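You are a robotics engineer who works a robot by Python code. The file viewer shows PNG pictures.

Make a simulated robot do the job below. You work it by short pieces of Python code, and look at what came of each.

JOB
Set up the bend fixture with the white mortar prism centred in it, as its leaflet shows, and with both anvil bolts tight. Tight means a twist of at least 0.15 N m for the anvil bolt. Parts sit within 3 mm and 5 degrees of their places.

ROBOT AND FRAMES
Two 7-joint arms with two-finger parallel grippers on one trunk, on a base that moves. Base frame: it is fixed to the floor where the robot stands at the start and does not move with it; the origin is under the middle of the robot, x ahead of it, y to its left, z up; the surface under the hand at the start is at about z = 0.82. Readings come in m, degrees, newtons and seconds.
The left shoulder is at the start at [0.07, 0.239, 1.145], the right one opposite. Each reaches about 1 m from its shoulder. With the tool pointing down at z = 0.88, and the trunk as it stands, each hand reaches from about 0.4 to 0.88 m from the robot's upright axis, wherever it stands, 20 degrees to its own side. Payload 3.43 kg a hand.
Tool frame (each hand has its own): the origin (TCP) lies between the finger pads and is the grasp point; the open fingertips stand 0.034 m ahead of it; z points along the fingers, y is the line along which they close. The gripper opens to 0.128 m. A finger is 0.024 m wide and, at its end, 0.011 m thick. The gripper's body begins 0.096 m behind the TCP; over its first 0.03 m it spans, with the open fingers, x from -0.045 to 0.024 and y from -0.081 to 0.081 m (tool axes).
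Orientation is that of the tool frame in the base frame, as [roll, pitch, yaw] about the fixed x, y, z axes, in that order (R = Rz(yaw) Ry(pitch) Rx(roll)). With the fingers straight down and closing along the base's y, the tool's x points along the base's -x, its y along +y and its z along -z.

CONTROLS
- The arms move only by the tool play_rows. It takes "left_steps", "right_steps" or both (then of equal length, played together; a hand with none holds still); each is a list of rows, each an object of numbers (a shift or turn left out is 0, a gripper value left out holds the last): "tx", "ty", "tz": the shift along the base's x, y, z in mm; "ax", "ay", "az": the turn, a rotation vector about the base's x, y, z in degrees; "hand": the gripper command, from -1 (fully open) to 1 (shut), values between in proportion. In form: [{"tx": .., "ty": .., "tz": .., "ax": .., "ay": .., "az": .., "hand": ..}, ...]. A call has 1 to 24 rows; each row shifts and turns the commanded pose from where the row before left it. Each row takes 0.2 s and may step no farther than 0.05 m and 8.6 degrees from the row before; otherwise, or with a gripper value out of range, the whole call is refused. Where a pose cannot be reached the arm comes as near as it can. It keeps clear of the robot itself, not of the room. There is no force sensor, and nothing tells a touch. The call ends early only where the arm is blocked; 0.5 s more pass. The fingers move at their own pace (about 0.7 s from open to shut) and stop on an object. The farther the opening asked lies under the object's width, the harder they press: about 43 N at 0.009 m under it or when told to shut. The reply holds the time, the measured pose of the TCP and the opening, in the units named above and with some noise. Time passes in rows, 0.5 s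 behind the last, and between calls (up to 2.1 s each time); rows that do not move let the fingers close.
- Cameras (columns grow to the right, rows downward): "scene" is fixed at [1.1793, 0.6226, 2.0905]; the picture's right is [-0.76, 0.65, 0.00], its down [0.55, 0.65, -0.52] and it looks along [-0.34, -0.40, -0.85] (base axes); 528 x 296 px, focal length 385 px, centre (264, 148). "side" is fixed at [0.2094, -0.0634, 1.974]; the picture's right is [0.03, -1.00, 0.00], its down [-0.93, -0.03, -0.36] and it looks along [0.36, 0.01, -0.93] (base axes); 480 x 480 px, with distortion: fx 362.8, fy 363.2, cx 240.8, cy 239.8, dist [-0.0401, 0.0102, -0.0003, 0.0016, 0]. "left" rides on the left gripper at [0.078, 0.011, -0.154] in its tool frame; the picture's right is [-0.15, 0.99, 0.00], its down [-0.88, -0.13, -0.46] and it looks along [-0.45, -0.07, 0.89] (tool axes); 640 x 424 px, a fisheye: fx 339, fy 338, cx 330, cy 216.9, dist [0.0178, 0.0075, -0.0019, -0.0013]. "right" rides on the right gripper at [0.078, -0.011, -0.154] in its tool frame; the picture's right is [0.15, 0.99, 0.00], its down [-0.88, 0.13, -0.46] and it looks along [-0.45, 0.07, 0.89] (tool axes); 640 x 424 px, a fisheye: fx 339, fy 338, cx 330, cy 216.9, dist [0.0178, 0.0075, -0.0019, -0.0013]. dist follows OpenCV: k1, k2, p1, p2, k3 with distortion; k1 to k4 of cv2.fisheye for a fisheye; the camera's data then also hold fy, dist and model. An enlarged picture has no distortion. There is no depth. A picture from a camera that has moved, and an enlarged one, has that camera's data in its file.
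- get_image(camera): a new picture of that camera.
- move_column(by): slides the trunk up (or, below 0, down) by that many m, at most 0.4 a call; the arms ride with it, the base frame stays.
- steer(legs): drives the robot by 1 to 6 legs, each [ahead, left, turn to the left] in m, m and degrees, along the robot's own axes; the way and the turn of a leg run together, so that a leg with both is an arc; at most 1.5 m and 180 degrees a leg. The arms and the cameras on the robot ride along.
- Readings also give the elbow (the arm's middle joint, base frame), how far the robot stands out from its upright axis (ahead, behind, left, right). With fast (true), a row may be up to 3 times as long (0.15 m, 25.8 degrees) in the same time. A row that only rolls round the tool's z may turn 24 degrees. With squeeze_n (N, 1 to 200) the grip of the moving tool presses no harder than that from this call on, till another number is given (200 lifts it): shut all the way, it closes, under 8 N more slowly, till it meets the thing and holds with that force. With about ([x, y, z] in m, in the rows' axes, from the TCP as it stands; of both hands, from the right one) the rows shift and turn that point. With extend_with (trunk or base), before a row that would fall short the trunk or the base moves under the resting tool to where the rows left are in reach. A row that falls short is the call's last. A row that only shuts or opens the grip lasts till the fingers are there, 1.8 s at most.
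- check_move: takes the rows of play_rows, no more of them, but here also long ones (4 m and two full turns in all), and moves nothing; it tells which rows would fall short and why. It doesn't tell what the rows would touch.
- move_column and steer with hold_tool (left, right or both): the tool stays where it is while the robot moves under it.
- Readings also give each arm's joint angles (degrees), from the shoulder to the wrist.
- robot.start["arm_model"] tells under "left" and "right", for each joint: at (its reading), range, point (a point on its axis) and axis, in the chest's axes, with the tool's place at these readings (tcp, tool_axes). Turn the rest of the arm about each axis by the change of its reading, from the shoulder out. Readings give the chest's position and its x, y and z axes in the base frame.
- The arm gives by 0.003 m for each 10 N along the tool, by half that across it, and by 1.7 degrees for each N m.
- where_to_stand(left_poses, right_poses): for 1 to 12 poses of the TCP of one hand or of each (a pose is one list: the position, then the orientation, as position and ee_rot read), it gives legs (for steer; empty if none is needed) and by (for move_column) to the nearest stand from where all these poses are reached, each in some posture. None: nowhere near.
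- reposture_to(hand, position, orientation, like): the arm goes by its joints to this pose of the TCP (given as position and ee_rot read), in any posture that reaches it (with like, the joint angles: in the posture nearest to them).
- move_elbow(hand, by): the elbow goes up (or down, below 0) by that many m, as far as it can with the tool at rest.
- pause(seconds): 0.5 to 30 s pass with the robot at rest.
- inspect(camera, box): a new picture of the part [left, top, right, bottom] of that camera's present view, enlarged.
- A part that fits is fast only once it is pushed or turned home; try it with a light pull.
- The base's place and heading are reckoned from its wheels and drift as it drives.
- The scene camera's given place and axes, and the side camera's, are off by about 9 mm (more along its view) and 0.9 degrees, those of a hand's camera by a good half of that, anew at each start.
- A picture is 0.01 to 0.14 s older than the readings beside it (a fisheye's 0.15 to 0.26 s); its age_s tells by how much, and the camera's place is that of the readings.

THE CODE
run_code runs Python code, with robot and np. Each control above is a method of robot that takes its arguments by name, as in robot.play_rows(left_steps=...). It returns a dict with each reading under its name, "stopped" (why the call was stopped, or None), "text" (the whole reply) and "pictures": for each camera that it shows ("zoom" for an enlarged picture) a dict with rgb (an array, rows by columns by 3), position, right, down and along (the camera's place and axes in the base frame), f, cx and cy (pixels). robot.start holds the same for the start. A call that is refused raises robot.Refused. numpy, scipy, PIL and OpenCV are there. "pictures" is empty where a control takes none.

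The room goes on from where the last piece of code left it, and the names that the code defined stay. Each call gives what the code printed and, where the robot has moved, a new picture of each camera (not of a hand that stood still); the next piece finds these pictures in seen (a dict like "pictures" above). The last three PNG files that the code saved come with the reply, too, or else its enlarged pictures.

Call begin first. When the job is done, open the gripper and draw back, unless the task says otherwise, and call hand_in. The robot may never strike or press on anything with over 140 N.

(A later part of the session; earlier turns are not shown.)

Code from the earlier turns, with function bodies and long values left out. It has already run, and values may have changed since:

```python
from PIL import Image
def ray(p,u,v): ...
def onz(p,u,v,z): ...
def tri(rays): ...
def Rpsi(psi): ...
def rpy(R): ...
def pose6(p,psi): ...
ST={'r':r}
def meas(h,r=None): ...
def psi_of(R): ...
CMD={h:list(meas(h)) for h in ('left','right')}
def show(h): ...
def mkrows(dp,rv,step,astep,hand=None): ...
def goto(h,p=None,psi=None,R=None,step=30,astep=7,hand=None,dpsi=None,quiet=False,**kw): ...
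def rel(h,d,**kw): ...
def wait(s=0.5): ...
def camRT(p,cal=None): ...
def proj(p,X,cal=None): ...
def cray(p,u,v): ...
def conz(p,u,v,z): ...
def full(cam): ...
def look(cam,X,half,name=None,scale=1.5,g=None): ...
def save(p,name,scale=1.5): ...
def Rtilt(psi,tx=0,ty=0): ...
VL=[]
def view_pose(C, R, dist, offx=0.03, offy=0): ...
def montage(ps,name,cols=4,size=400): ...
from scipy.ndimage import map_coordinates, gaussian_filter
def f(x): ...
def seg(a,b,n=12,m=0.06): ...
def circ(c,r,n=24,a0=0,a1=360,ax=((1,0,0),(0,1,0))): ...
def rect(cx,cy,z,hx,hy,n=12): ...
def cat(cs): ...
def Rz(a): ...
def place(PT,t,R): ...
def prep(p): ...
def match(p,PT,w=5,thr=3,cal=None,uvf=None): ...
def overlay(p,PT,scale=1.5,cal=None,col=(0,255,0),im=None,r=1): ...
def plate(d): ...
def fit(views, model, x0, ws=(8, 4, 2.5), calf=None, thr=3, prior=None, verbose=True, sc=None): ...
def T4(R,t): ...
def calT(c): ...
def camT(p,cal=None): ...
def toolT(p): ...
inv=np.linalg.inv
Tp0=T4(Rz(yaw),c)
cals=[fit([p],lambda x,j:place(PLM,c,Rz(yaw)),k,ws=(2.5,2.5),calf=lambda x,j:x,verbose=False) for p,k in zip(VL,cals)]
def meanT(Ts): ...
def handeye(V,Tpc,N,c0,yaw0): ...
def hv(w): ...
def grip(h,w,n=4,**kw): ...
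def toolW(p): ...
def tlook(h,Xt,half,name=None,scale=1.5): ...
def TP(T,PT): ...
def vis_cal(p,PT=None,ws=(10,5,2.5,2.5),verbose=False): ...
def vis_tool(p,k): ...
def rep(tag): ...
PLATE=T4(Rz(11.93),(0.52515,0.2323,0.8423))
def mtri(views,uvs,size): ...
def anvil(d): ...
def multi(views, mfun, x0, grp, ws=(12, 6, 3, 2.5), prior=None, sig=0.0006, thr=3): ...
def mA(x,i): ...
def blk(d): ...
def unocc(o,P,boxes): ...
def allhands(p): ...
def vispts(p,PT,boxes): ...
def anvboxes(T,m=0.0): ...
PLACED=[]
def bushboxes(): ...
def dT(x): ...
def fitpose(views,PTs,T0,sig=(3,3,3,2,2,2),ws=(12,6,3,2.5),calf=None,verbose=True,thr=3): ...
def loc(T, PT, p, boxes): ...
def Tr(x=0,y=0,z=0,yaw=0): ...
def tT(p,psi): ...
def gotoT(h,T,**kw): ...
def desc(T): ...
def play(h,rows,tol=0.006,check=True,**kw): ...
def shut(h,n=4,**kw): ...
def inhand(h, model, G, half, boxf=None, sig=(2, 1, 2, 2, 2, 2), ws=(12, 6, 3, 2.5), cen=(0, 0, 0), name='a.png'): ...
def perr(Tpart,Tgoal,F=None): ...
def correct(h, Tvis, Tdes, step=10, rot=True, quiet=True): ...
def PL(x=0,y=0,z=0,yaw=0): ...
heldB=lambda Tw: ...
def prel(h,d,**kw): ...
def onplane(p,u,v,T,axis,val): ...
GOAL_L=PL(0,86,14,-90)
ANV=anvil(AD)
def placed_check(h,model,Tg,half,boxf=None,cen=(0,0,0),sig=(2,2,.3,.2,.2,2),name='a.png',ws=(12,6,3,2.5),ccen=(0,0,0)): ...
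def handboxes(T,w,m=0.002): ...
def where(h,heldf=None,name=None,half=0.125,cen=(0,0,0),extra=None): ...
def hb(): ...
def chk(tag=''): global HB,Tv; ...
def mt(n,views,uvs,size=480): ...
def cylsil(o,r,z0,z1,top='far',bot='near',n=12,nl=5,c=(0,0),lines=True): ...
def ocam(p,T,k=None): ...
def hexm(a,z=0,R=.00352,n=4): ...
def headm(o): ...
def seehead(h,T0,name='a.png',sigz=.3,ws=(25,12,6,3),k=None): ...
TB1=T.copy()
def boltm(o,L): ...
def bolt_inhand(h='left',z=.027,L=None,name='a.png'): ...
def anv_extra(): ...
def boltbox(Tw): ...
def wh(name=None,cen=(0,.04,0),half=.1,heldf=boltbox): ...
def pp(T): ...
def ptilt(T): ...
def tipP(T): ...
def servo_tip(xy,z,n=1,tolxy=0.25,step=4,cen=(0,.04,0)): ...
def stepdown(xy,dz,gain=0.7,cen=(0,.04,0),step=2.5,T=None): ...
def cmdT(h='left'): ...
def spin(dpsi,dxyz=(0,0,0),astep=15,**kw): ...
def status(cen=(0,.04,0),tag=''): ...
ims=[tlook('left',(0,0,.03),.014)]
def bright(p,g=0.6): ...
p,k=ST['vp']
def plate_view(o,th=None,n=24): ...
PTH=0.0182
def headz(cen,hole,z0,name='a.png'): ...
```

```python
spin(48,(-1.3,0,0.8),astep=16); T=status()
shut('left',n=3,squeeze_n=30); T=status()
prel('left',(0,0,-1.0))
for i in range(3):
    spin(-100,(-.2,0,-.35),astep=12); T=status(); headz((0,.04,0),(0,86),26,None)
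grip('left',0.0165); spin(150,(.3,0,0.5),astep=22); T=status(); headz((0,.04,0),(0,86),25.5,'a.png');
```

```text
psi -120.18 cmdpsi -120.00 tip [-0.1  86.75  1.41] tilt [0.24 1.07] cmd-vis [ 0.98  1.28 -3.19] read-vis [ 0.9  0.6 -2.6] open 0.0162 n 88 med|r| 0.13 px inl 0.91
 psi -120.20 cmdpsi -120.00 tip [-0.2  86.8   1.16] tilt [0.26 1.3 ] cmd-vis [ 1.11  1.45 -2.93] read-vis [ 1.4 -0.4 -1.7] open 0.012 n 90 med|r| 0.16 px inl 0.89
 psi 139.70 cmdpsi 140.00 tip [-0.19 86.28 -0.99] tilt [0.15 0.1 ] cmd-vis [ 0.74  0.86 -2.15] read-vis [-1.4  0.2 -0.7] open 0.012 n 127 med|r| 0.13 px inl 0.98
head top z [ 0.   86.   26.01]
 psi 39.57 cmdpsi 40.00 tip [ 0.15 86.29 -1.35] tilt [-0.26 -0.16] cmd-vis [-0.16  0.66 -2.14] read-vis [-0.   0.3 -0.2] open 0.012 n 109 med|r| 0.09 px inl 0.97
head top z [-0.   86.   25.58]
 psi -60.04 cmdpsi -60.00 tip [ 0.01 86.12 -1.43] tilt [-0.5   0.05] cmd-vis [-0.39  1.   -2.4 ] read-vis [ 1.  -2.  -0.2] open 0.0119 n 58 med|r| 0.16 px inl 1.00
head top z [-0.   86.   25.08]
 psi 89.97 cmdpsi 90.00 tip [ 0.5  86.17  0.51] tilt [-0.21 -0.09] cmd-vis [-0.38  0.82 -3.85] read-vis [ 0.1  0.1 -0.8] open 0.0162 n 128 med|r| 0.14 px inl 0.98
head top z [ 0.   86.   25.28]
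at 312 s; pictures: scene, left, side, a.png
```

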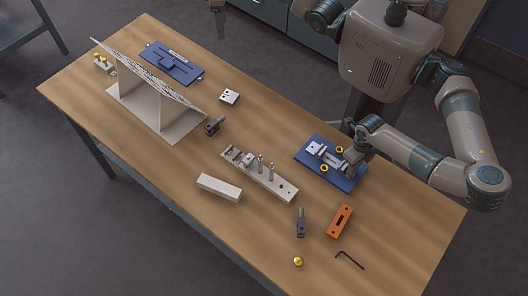

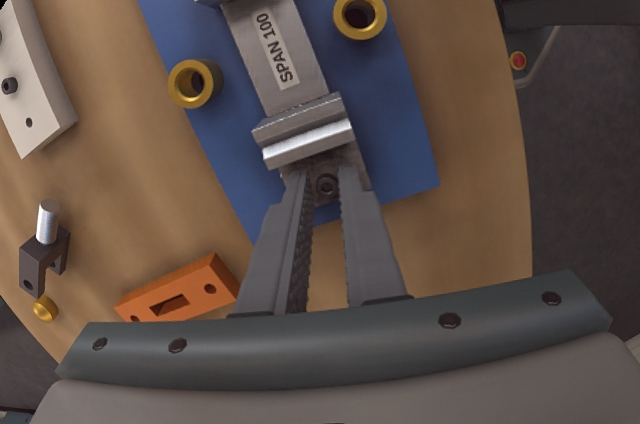

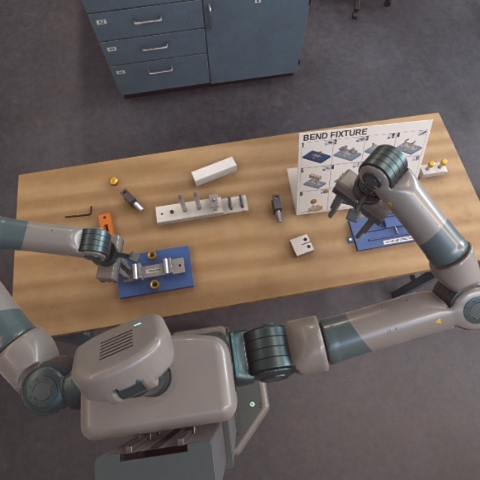

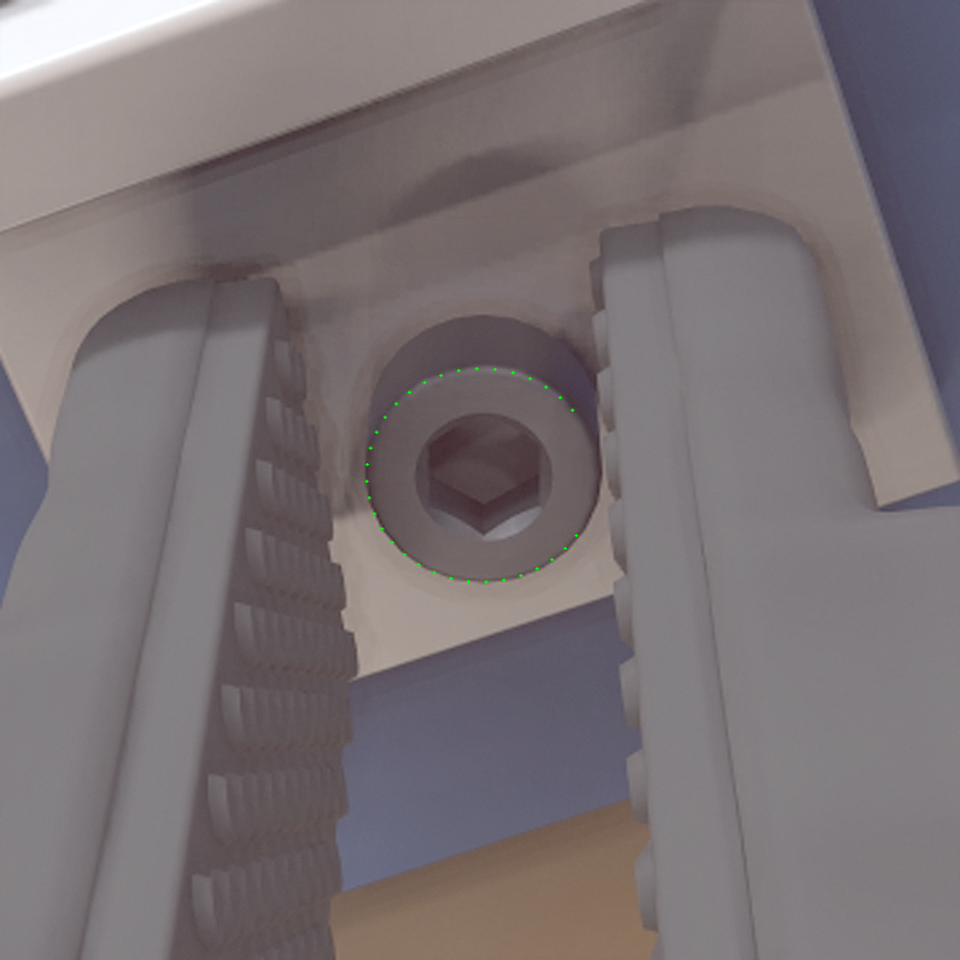

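```python
def hexang(p,k,T0):
    sm=sum(prep(p))/3; sm=np.log(sm+8); best=[]
    A=np.arange(0,60,0.5)
    for a in A:
        sc=0
        for R,z in((.00352,-.0004),(.0036,-.0004)):
            P,Tn=TP(T0,cat(hexm(a,z,R,8))); uv=proj(p,P,k); t=proj(p,P+1e-4*Tn,k)-uv; t/=np.linalg.norm(t,axis=1,keepdims=True); n=np.c_[-t[:,1],t[:,0]]
            g=lambda q:map_coordinates(sm,[q[:,1],q[:,0]],order=1)
            sc+=np.sqrt(np.abs(g(uv+1.5*n)-g(uv-1.5*n))).sum()
        best.append(sc)
    return A[int(np.argmax(best))],max(best)/np.mean(best)
def bstate(hole,z0,name=None):
    cen=(0,np.sign(hole[1])*.04,0)
    T=status(cen); z,p=headz(cen,hole,z0,None); k=ST['vp'][1]; T0=PL(hole[0],hole[1],z); a,q=hexang(p,k,T0)
    print('   hex',a,'q %.2f'%q)
    if name:
        q_=dict(p); q_['rgb']=np.array(bright(p)); overlay(q_,TP(T0,cat(hexm(a,-.0004,.00355,3))),1.2,k).save(name)
    return T,z,a
def tcp_servo(hole,z,T,n=2,tol=(0.45,0.5)):
    cen=(0,np.sign(hole[1])*.04,0)
    for i in range(n+1):
        at=(inv(PLATE)@T@np.array([0,0,.03,1]))[:3]*1000
        d=np.r_[np.array(hole)-at[:2],z-pp(T)[2]]
        if (np.linalg.norm(d[:2])<tol[0] and abs(d[2])<tol[1]) or i==n: break
        prel('left',d*0.85,step=3); wait(.5); T,s_=wh(cen=cen)
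    print('   left to go',d.round(2)); return T
def dto(psi):
    return psi-ST['psi']
ST['psi']=90
def sp(psi,dxyz=(0,0,0),**kw):
    spin(psi-ST['psi'],dxyz,**kw); ST['psi']=psi
def stroke(hole,z,hi=240,lo=-60,mid=192,sq=30):
    sp(mid,astep=22); T,z,a=bstate(hole,z)
    tcp_servo(hole,max(z+26,49.3+(hi-lo)/288),T)
    sp(hi,astep=16); shut('left',n=3,squeeze_n=sq)
    sp(lo,(-.5,0,-(hi-lo)/288-.3),astep=15); show('left')
    grip('left',0.0165); sp(90,(.3,0,.3),astep=22)
    return bstate(hole,z-(hi-lo)/288,'a.png')
zb=25.28
for i in range(2): T,zb,a=stroke((0,86),zb)
```

```text
psi -168.29 cmdpsi -168.00 tip [ 0.28 85.35 -0.2 ] tilt [-0.1   0.11] cmd-vis [-0.03  1.78 -3.14] read-vis [ 0.5 -0.1  1. ] open 0.0162 n 110 med|r| 0.09 px inl 0.99
head top z [ 0.   86.   25.26]
   hex 7.5 q 1.12
   left to go [-0.1  -0.54 -0.6 ]
left p [0.5074 0.3184 0.8929] psi -60.20 tilt [-0.32  0.16] open 0.0121 err(mm) [-0.06  0.31  3.72] q [ 103.2   37.6 -108.6  140.1  -91.    75.5 -149.4] stop None
 psi 89.87 cmdpsi 90.00 tip [ 0.53 85.98 -3.45] tilt [-0.13 -0.28] cmd-vis [ 0.04  1.37 -2.37] read-vis [-0.9 -0.6  1.2] open 0.0166 n 127 med|r| 0.15 px inl 0.98
head top z [ 0.   86.   24.17]
   hex 6.0 q 1.20
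 psi -168.01 cmdpsi -168.00 tip [ 0.45 85.97 -4.  ] tilt [0.18 0.38] cmd-vis [ 0.44  1.94 -1.82] read-vis [-0.6  1.5  0.5] open 0.0166 n 113 med|r| 0.11 px inl 0.99
head top z [ 0.   86.15 24.01]
   hex 5.5 q 1.25
   left to go [-0.73  0.11 -0.18]
left p [0.5064 0.3178 0.8916] psi -60.30 tilt [-0.15  0.26] open 0.0122 err(mm) [ 0.14 -0.24  2.54] q [ 103.8   37.7 -108.3  140.3  -90.5   75.6 -149.4] stop None
 psi 89.70 cmdpsi 90.00 tip [-0.35 86.57 -5.2 ] tilt [-0.16  0.07] cmd-vis [-0.29  1.3  -0.74] read-vis [ 1.  -0.3  0.6] open 0.0169 n 127 med|r| 0.15 px inl 0.98
head top z [ 0.   86.   23.17]
   hex 7.0 q 1.24
at 342 s; pictures: scene, left, side, a.png
```

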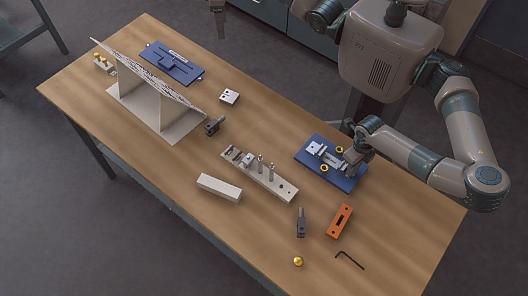

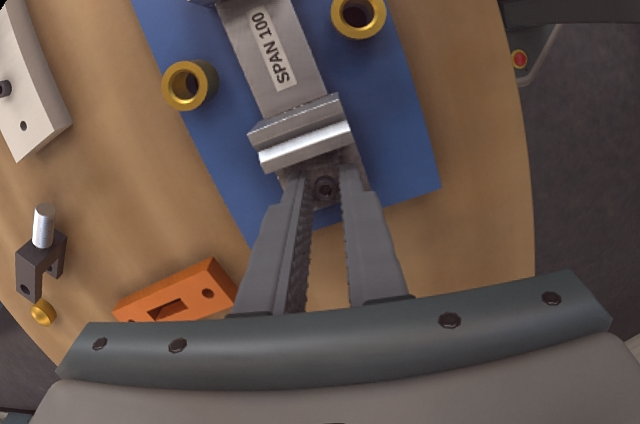

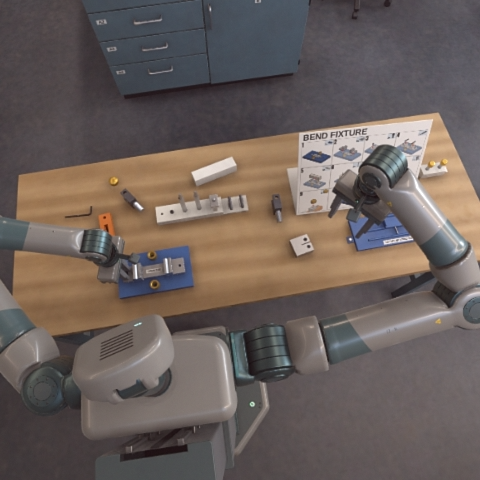

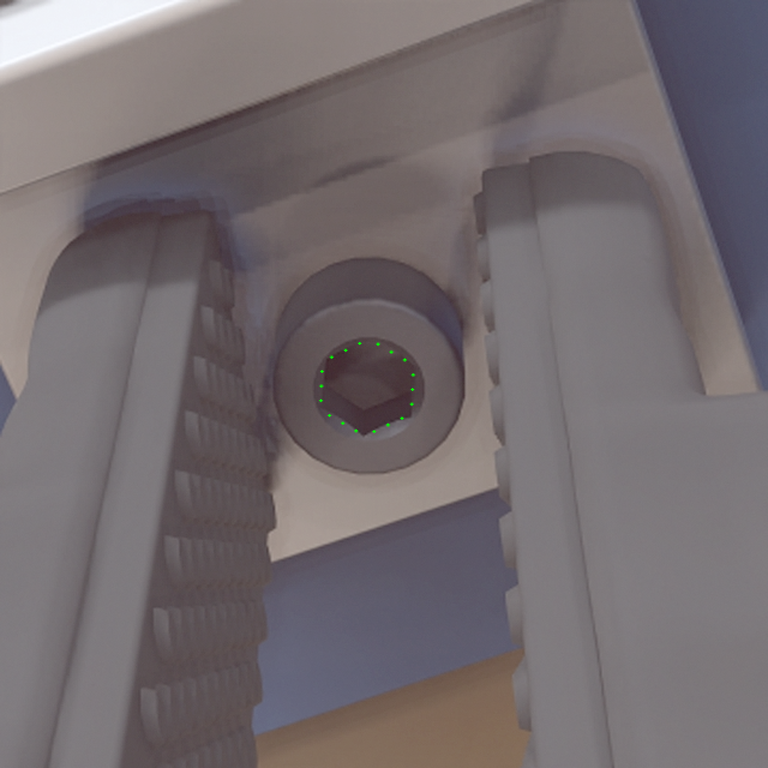

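```python
prel('left',(0,0,2.5))
def stroke(hole,z,hi=240,lo=-60,mid=192,sq=30,dz=0):
    sp(mid,astep=22); T,z,a=bstate(hole,z)
    tcp_servo(hole,max(z+26,49.6+(hi-lo)/288),T)
    sp(hi,astep=16); shut('left',n=3,squeeze_n=sq)
    sp(lo,(-.3,0,dz),astep=15); show('left')
    grip('left',0.0165); sp(90,(.2,0,.3),astep=22)
    return bstate(hole,z-(hi-lo)/288,'a.png')
T,zb,a=stroke((0,86),zb,hi=220,lo=-50)
```

```text
psi -167.97 cmdpsi -168.00 tip [ 0.4  86.73 -1.97] tilt [0.08 0.39] cmd-vis [-0.79  1.38 -1.47] read-vis [-0.6 -0.5 -0.2] open 0.0169 n 111 med|r| 0.10 px inl 0.98
head top z [ 0.   86.   23.14]
   hex 59.5 q 1.12
   left to go [ 0.01 -0.64  0.22]
left p [0.5083 0.3178 0.8924] psi -49.90 tilt [-0.56  0.05] open 0.0108 err(mm) [1.33 0.2  1.35] q [ 103.5   37.6 -108.1  139.9  -90.1   75.6 -139.3] stop None
 psi 90.00 cmdpsi 90.00 tip [ 1.35 85.38 -3.53] tilt [-0.01 -0.08] cmd-vis [-1.34  1.78 -0.42] read-vis [ 0.1 -0.3 -1. ] open 0.0157 n 128 med|r| 0.14 px inl 0.98
head top z [ 0.   86.   22.44]
   hex 4.0 q 1.22
at 357 s; pictures: scene, side, a.png
```

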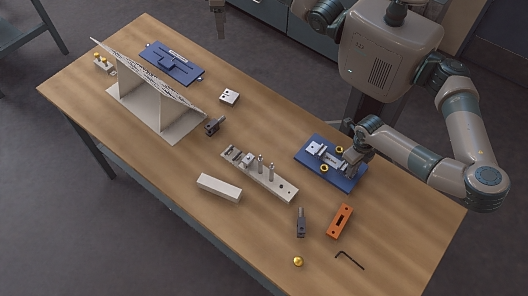

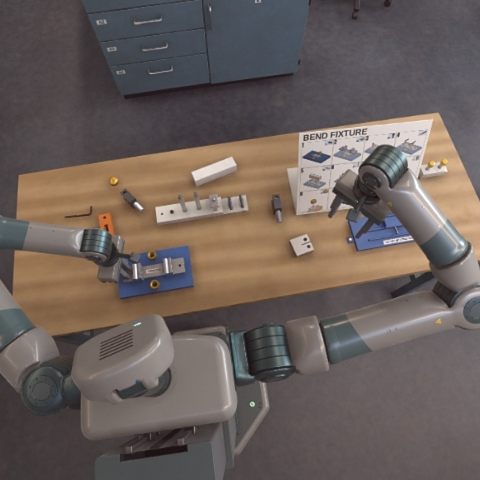

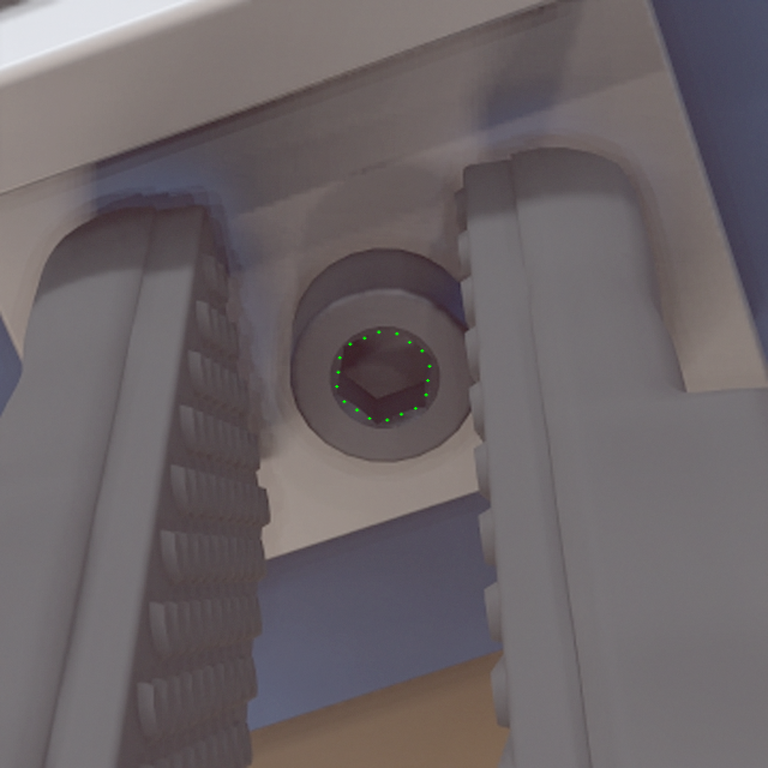

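```python
sp(150,astep=20); T,zb,a=bstate((0,86),22.4)
T=tcp_servo((0,86),49.2,T,n=3)
shut('left',n=3,squeeze_n=200)
ims=[]
def tstep(hole,psi):
    sp(psi,astep=5); T,z,a=bstate(hole,22.4); p=tlook('left',(0,0,.027),.012)
    print('   lag: read %.2f cam %.2f'%(psi_of(meas('left')[1])-psi_of(CMD['left'][1]),psi_of(toolW(p)[:3,:3])-psi_of(CMD['left'][1])),'q7',ST['r']['left_joint angles'][6])
    im=bright(p).crop((200,200,440,440)); ims.append(im)
for ps in (150,140,125,110,95,80): tstep((0,86),ps)
montage(ims,'a.png',3,450)
```

```text
psi 149.84 cmdpsi 150.00 tip [ 0.53 85.78 -3.24] tilt [-0.04 -0.11] cmd-vis [-0.54  1.32 -0.71] read-vis [0.  0.5 0.3] open 0.0157 n 128 med|r| 0.13 px inl 0.96
head top z [ 0.25 86.   22.61]
   hex 10.5 q 1.10
   left to go [0.11 0.02 0.03]
 psi 149.77 cmdpsi 150.00 tip [-0.16 85.98 -3.72] tilt [-0.12 -0.04] cmd-vis [-0.68  1.37 -1.23] read-vis [ 0.7 -0.2 -0.2] open 0.0116 n 126 med|r| 0.12 px inl 0.96
head top z [-0.   86.   21.92]
   hex 1.0 q 1.26
   lag: read -0.10 cam -0.21 q7 60.7
 psi 139.62 cmdpsi 140.00 tip [-0.1  85.88 -3.43] tilt [ 0.13 -0.28] cmd-vis [-0.51  1.24 -1.52] read-vis [-0.3  1.1 -0.8] open 0.0105 n 126 med|r| 0.12 px inl 1.00
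head top z [-0.   86.   22.11]
   hex 2.5 q 1.27
   lag: read -0.40 cam -0.35 q7 50.9
 psi 124.83 cmdpsi 125.00 tip [-0.2  86.45 -3.38] tilt [ 0.28 -0.17] cmd-vis [-0.27  0.79 -1.57] read-vis [-0.5 -0.8  1.5] open 0.0105 n 128 med|r| 0.16 px inl 0.96
head top z [ 0.   86.   22.55]
   hex 54.5 q 1.16
   lag: read -0.10 cam -0.11 q7 36.4
 psi 109.83 cmdpsi 110.00 tip [-0.13 86.47 -3.42] tilt [ 0.17 -0.31] cmd-vis [-0.44  0.66 -1.53] read-vis [ 0.3  1.4 -0.2] open 0.0106 n 129 med|r| 0.15 px inl 0.97
head top z [ 0.  86.  22.5]
   hex 36.5 q 1.13
   lag: read -0.10 cam -0.17 q7 21.2
 psi 95.01 cmdpsi 95.00 tip [-0.11 86.52 -3.37] tilt [ 0.02 -0.29] cmd-vis [-0.61  0.63 -1.58] read-vis [-0.1  0.1 -0.6] open 0.0106 n 127 med|r| 0.14 px inl 0.98
head top z [ 0.   86.   22.41]
   hex 26.5 q 1.20
   lag: read 0.00 cam -0.04 q7 6.1
 psi 80.16 cmdpsi 80.00 tip [-0.05 86.58 -3.4 ] tilt [-0.3  -0.15] cmd-vis [-0.96  0.71 -1.55] read-vis [1.2 0.1 0.4] open 0.0103 n 126 med|r| 0.14 px inl 0.97
head top z [ 0.  86.  22.4]
   hex 14.5 q 1.19
   lag: read 0.20 cam 0.15 q7 -8.9
at 371 s; pictures: scene, left, side, a.png
```

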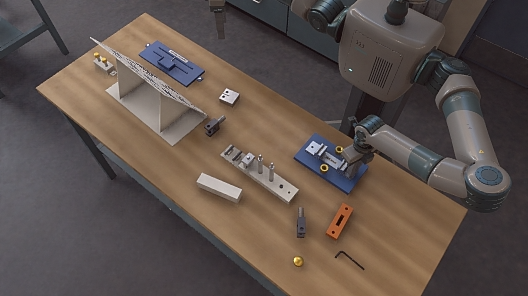

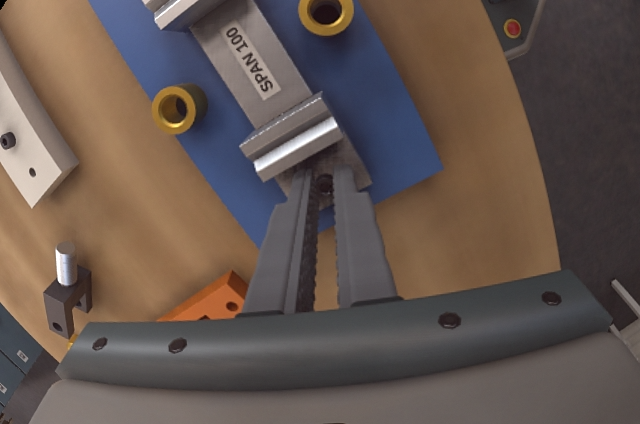

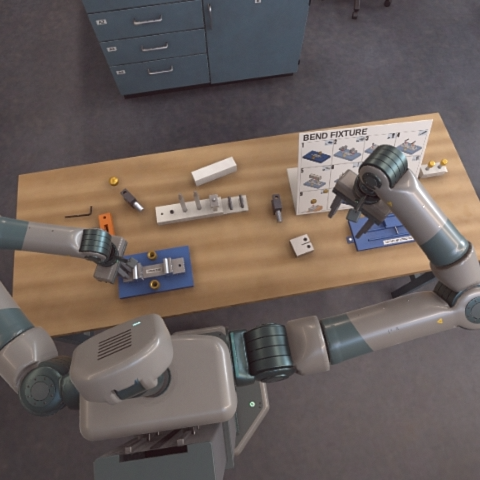

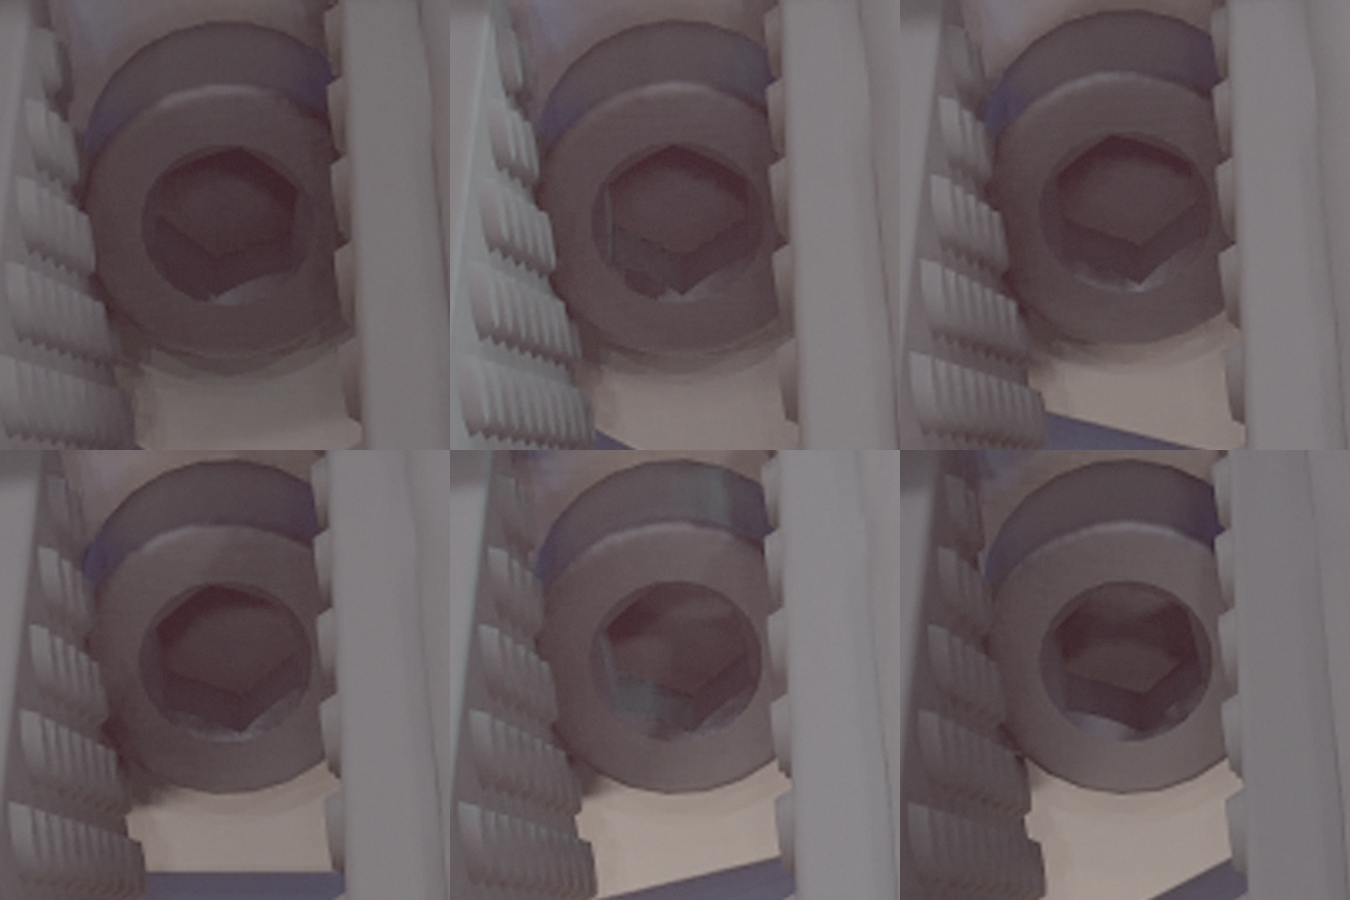

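```python
ims=[]
for ps in (70,60,50,40,25,10): tstep((0,86),ps)
montage(ims,'a.png',3,450)
```

```text
psi 69.97 cmdpsi 70.00 tip [ 0.03 86.42 -3.39] tilt [-0.21 -0.39] cmd-vis [-0.95  0.65 -1.55] read-vis [ 0.8  0.2 -0.4] open 0.0108 n 126 med|r| 0.13 px inl 0.97
head top z [-0.   86.   22.44]
   hex 10.5 q 1.19
   lag: read 0.00 cam 0.02 q7 -19.1
 psi 60.23 cmdpsi 60.00 tip [ 0.21 86.69 -3.39] tilt [-0.39 -0.23] cmd-vis [-1.3   0.54 -1.56] read-vis [ 0.6  0.3 -0.7] open 0.0115 n 128 med|r| 0.13 px inl 0.97
head top z [-0.   86.   22.36]
   hex 10.0 q 1.15
   lag: read 0.30 cam 0.31 q7 -28.8
 psi 50.08 cmdpsi 50.00 tip [ 0.27 86.46 -3.42] tilt [-0.23 -0.39] cmd-vis [-1.2   0.63 -1.53] read-vis [ 0.3 -0.3 -0.3] open 0.012 n 131 med|r| 0.09 px inl 0.99
head top z [-0.   86.   22.21]
   hex 2.5 q 1.14
   lag: read 0.00 cam 0.10 q7 -38.9
 psi 39.78 cmdpsi 40.00 tip [ 0.19 86.45 -3.54] tilt [-0.49 -0.22] cmd-vis [-1.36  0.8  -1.41] read-vis [ 0.   0.  -0.2] open 0.0121 n 132 med|r| 0.09 px inl 0.99
head top z [-0.   86.12 22.14]
   hex 9.5 q 1.13
   lag: read -0.20 cam -0.20 q7 -49.1
 psi 25.00 cmdpsi 25.00 tip [ 0.1  86.32 -3.49] tilt [-0.32  0.05] cmd-vis [-1.1   1.18 -1.45] read-vis [ 0.5  0.8 -1.4] open 0.0111 n 115 med|r| 0.10 px inl 0.97
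head top z [-0.   86.   22.11]
   hex 59.0 q 1.20
   lag: read 0.10 cam 0.05 q7 -64.0
 psi 10.29 cmdpsi 10.00 tip [ 0.57 86.26 -3.54] tilt [-0.22  0.11] cmd-vis [-1.47  1.3  -1.41] read-vis [1.2 1.2 0.5] open 0.0104 n 106 med|r| 0.07 px inl 0.94
head top z [ 0.   86.   22.37]
   hex 4.5 q 1.10
   lag: read 0.40 cam 0.30 q7 -78.5
at 379 s; pictures: scene, left, side, a.png
```

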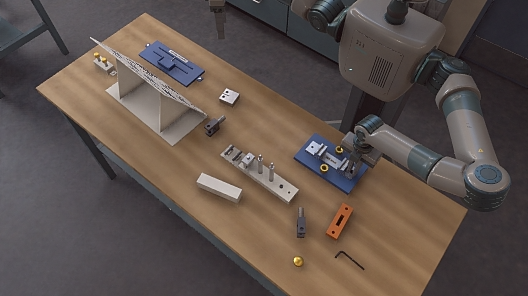

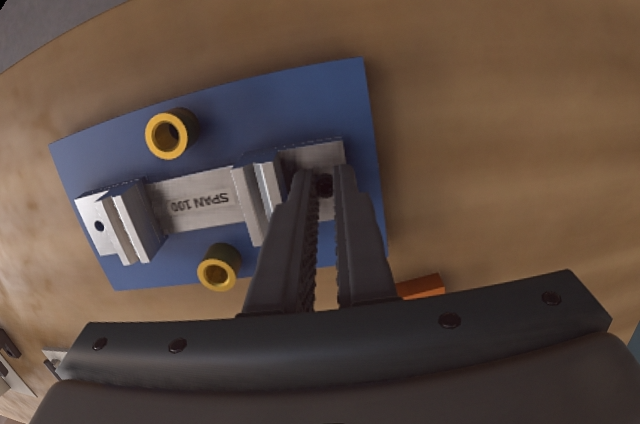

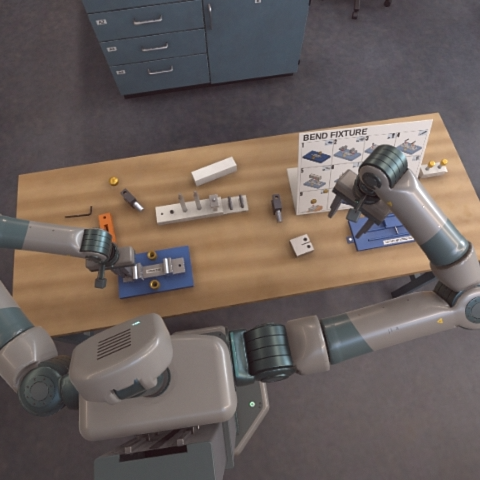

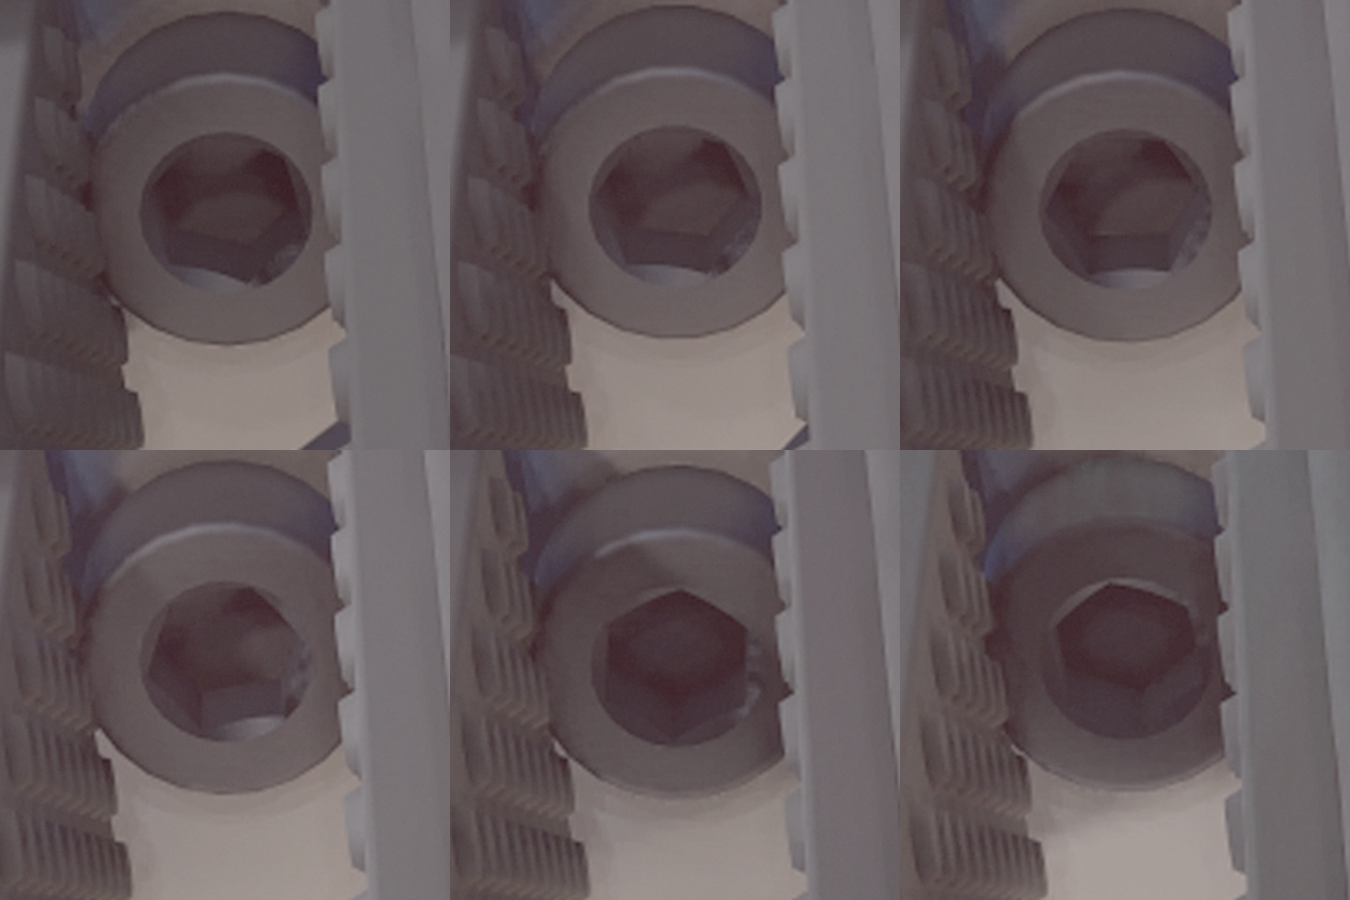

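```python
def lagrun(ps_list,cen):
    out=[]
    for ps in ps_list:
        sp(ps,astep=2.5); wait(.5); T,s_=wh(cen=cen); p,k=ST['vp']
        out.append((ps,round(psi_of(T[:3,:3])-psi_of(CMD['left'][1]),2),round(psi_of(toolW(p)[:3,:3])-psi_of(CMD['left'][1]),2),ST['r']['left_opening']))
    print(np.array(out)); return out
cenL=(0,.04,0)
lagrun([5,0,-5],cenL)
grip('left',0.017); wait(.5); T=status()
sp(20,astep=10); lagrun([15,10,5,0,-5],cenL)
sp(90,astep=20); T,zb,a=bstate((0,86),22.2,'a.png')
```

```text
[[ 5.      0.11    0.09    0.0109]
 [ 0.      0.23    0.24    0.0109]
 [-5.      0.07    0.07    0.0112]]
 psi -5.09 cmdpsi -5.00 tip [ 0.13 86.   -4.04] tilt [-0.55 -0.  ] cmd-vis [-1.32  1.45 -0.9 ] read-vis [0.7 0.2 0. ] open 0.0171 n 89 med|r| 0.12 px inl 0.97
[[15.     -0.18   -0.03    0.0171]
 [10.     -0.33   -0.28    0.0171]
 [ 5.     -0.18   -0.07    0.0171]
 [ 0.     -0.11    0.01    0.0171]
 [-5.     -0.48   -0.38    0.0171]]
 psi 89.82 cmdpsi 90.00 tip [ 0.26 85.61 -3.96] tilt [-0.03 -0.2 ] cmd-vis [-1.02  1.63 -0.99] read-vis [-0.1  0.2  0.6] open 0.0171 n 128 med|r| 0.14 px inl 0.98
head top z [ 0.   86.   22.39]
   hex 1.0 q 1.20
at 395 s; pictures: scene, left, side, a.png
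```

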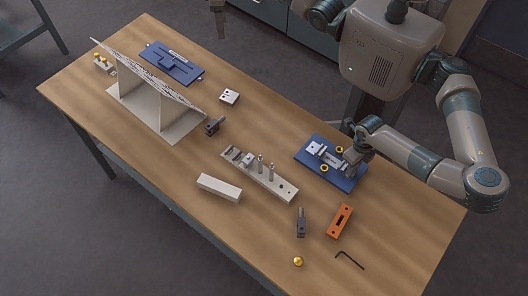

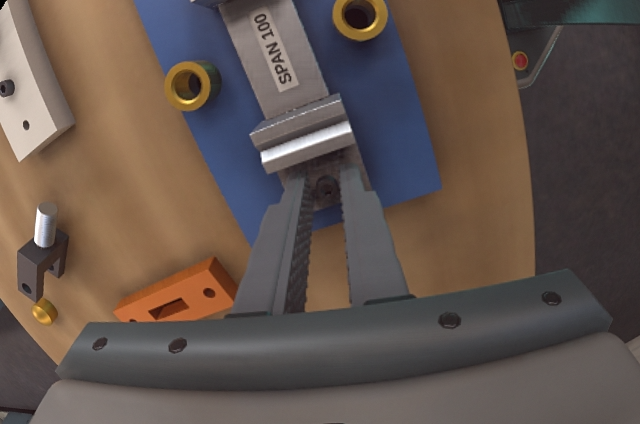

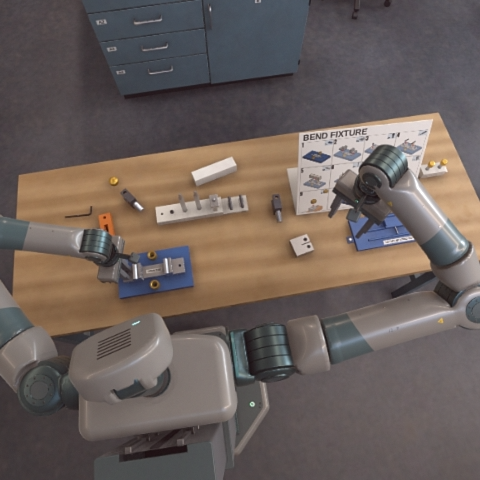

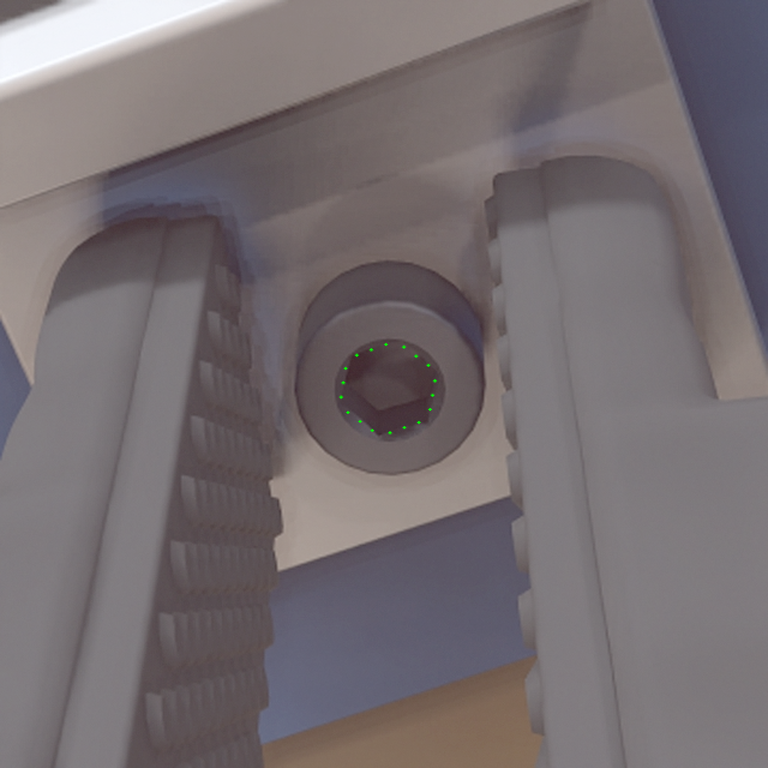

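```python
im0=bright(tlook('left',(0,0,.027),.012)).crop((190,190,450,450))
sp(170,astep=20); T,zb,a=bstate((0,86),22.3); T=tcp_servo((0,86),49.0,T,n=2)
shut('left',n=3,squeeze_n=200); sp(40,astep=8); show('left')
grip('left',0.017); sp(90,astep=20); T,zb,a=bstate((0,86),22.3)
im1=bright(tlook('left',(0,0,.027),.012)).crop((190,190,450,450))
montage([im0,im1],'a.png',2,600)
rel('left',(0,0,45),step=10); grip('left',0.06); wait(.5)
TAL2=placed_check('left',ANV,GOAL_L,.05,lambda T:anvboxes(T,-.001)+[(T,(-.008,-.008,0),(.008,.008,.009))],cen=(.017,0,.005),name='b.png'); print('read-vis',pp(toolW(ST['vp'][0]))-pp(vis_tool(*ST['vp'])))
```

```text
psi 169.57 cmdpsi 170.00 tip [-0.5  86.43 -4.58] tilt [0.08 0.3 ] cmd-vis [-0.14  1.22 -0.37] read-vis [-0.4  0.5  1. ] open 0.0171 n 132 med|r| 0.09 px inl 0.95
head top z [ 0.   85.88 21.93]
   hex 56.5 q 1.31
   left to go [ 0.13 -0.22  0.05]
left p [0.5084 0.3172 0.8919] psi 40.00 tilt [-0.21  0.09] open 0.0123 err(mm) [ 1.51 -0.28  1.06] q [ 102.7   37.5 -109.1  140.1  -92.2   75.1  -48.8] stop None
 psi 89.74 cmdpsi 90.00 tip [ 0.61 85.79 -3.86] tilt [-0.02  0.01] cmd-vis [-0.92  1.35 -0.6 ] read-vis [-0.4  0.8  0.1] open 0.0165 n 127 med|r| 0.16 px inl 0.99
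head top z [ 0.   86.   22.28]
   hex 53.5 q 1.18
left p [0.5075 0.3166 0.9369] psi 89.70 tilt [-0.  -0.1] open 0.0165 err(mm) [ 0.61 -0.88  1.06] q [ 106.4   38.5 -104.1  140.4  -84.8   77.8   -0.4] stop None
n 141 med|r| 0.08 px inl 0.99
n 79 med|r| 0.13 px inl 0.99
placed error (array([-0.0043, -0.0575,  0.3845]), array([ 0.0082,  0.0208, -0.4511]))
read-vis [-1.1634  1.4566 -0.6929]
at 408 s; pictures: scene, left, side, a.png, b.png
```

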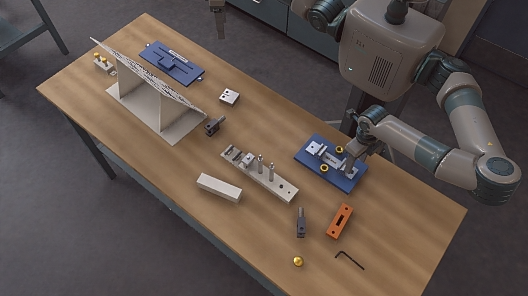

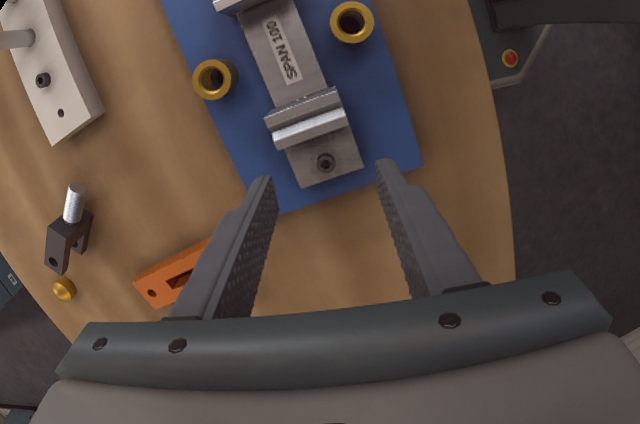

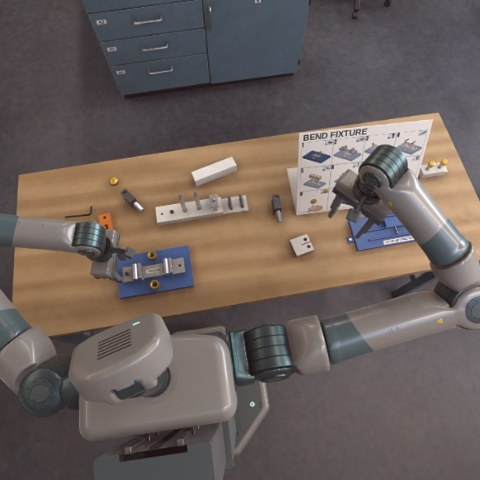

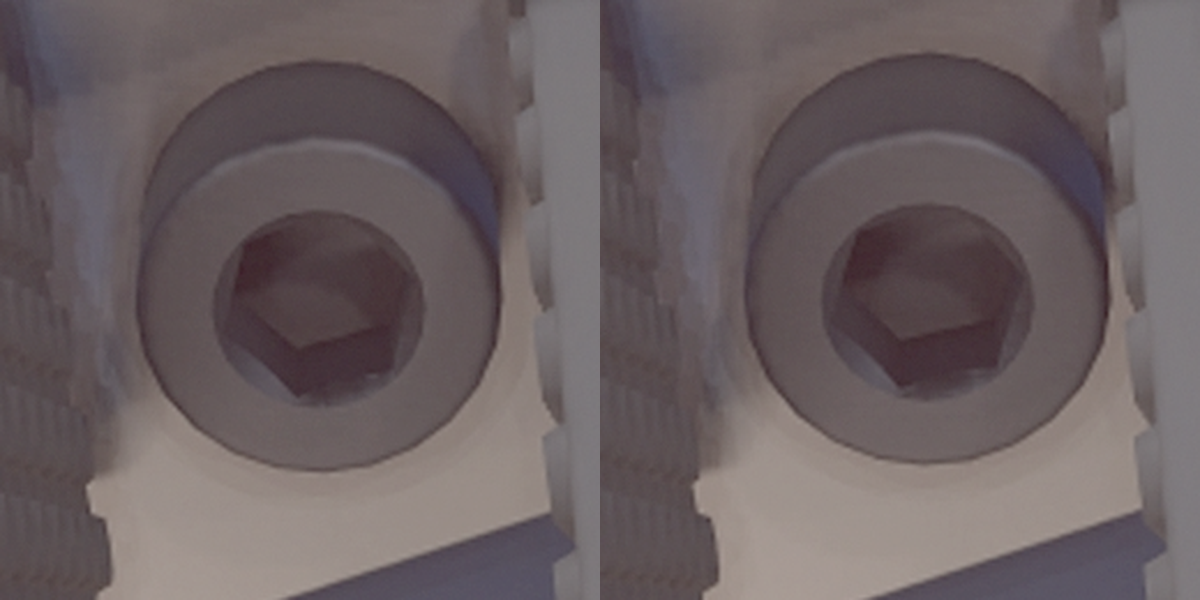

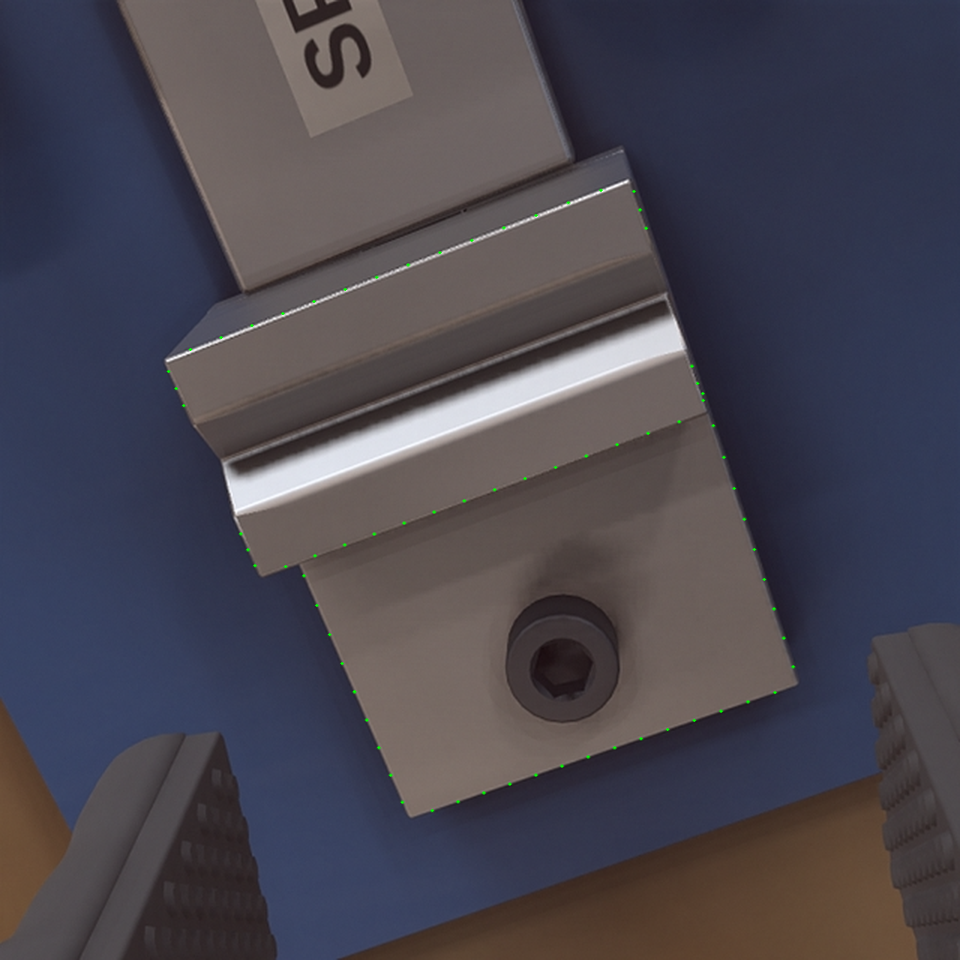

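```python
PLACED.append((PL(0,86,14),(-.008,-.008,0),(.008,.008,.009)))
goto('left',(None,None,1.02)); grip('left',0.024)
goto('left',(.7372,.1953,1.02),psi=62); goto('left',(None,None,.93),step=15); goto('left',(None,None,.896),step=10); wait(.5)
TB2=Tr(.7372,.1953,TB1[2,3])
T,Tsee=seehead('left',TB2,sigz=.01); print('head in tool',(inv(Tsee)@T)[:3,3]*1000); TB2=T
```

```text
left p [0.5067 0.3144 1.0202] psi 89.70 tilt [-0.1  0. ] open 0.06 err(mm) [-0.19 -3.08  0.2 ] q [115.5  39.1 -98.  137.5 -70.5  81.5  -4.8] stop None
left p [0.7381 0.1952 1.0201] psi 61.80 tilt [-0.18 -0.13] open 0.0239 err(mm) [ 0.9 -0.1  0.1] q [105.8  13.7 -96.1  90.1 -74.6  87.6 -53. ] stop None
left p [0.7364 0.1958 0.9301] psi 61.70 tilt [-0.05 -0.09] open 0.0239 err(mm) [-0.8  0.5  0.1] q [  99.2   13.8 -100.5   92.6  -81.5   81.2  -51. ] stop None
left p [0.738  0.196  0.8963] psi 61.70 tilt [ 0.09 -0.05] open 0.0239 err(mm) [0.8 0.7 0.3] q [  96.4   13.5 -101.9   92.4  -84.3   79.2  -50.6] stop None
head in tool [ 0.2595  0.9084 42.1974]
at 417 s; pictures: scene, left, side, a.png
```

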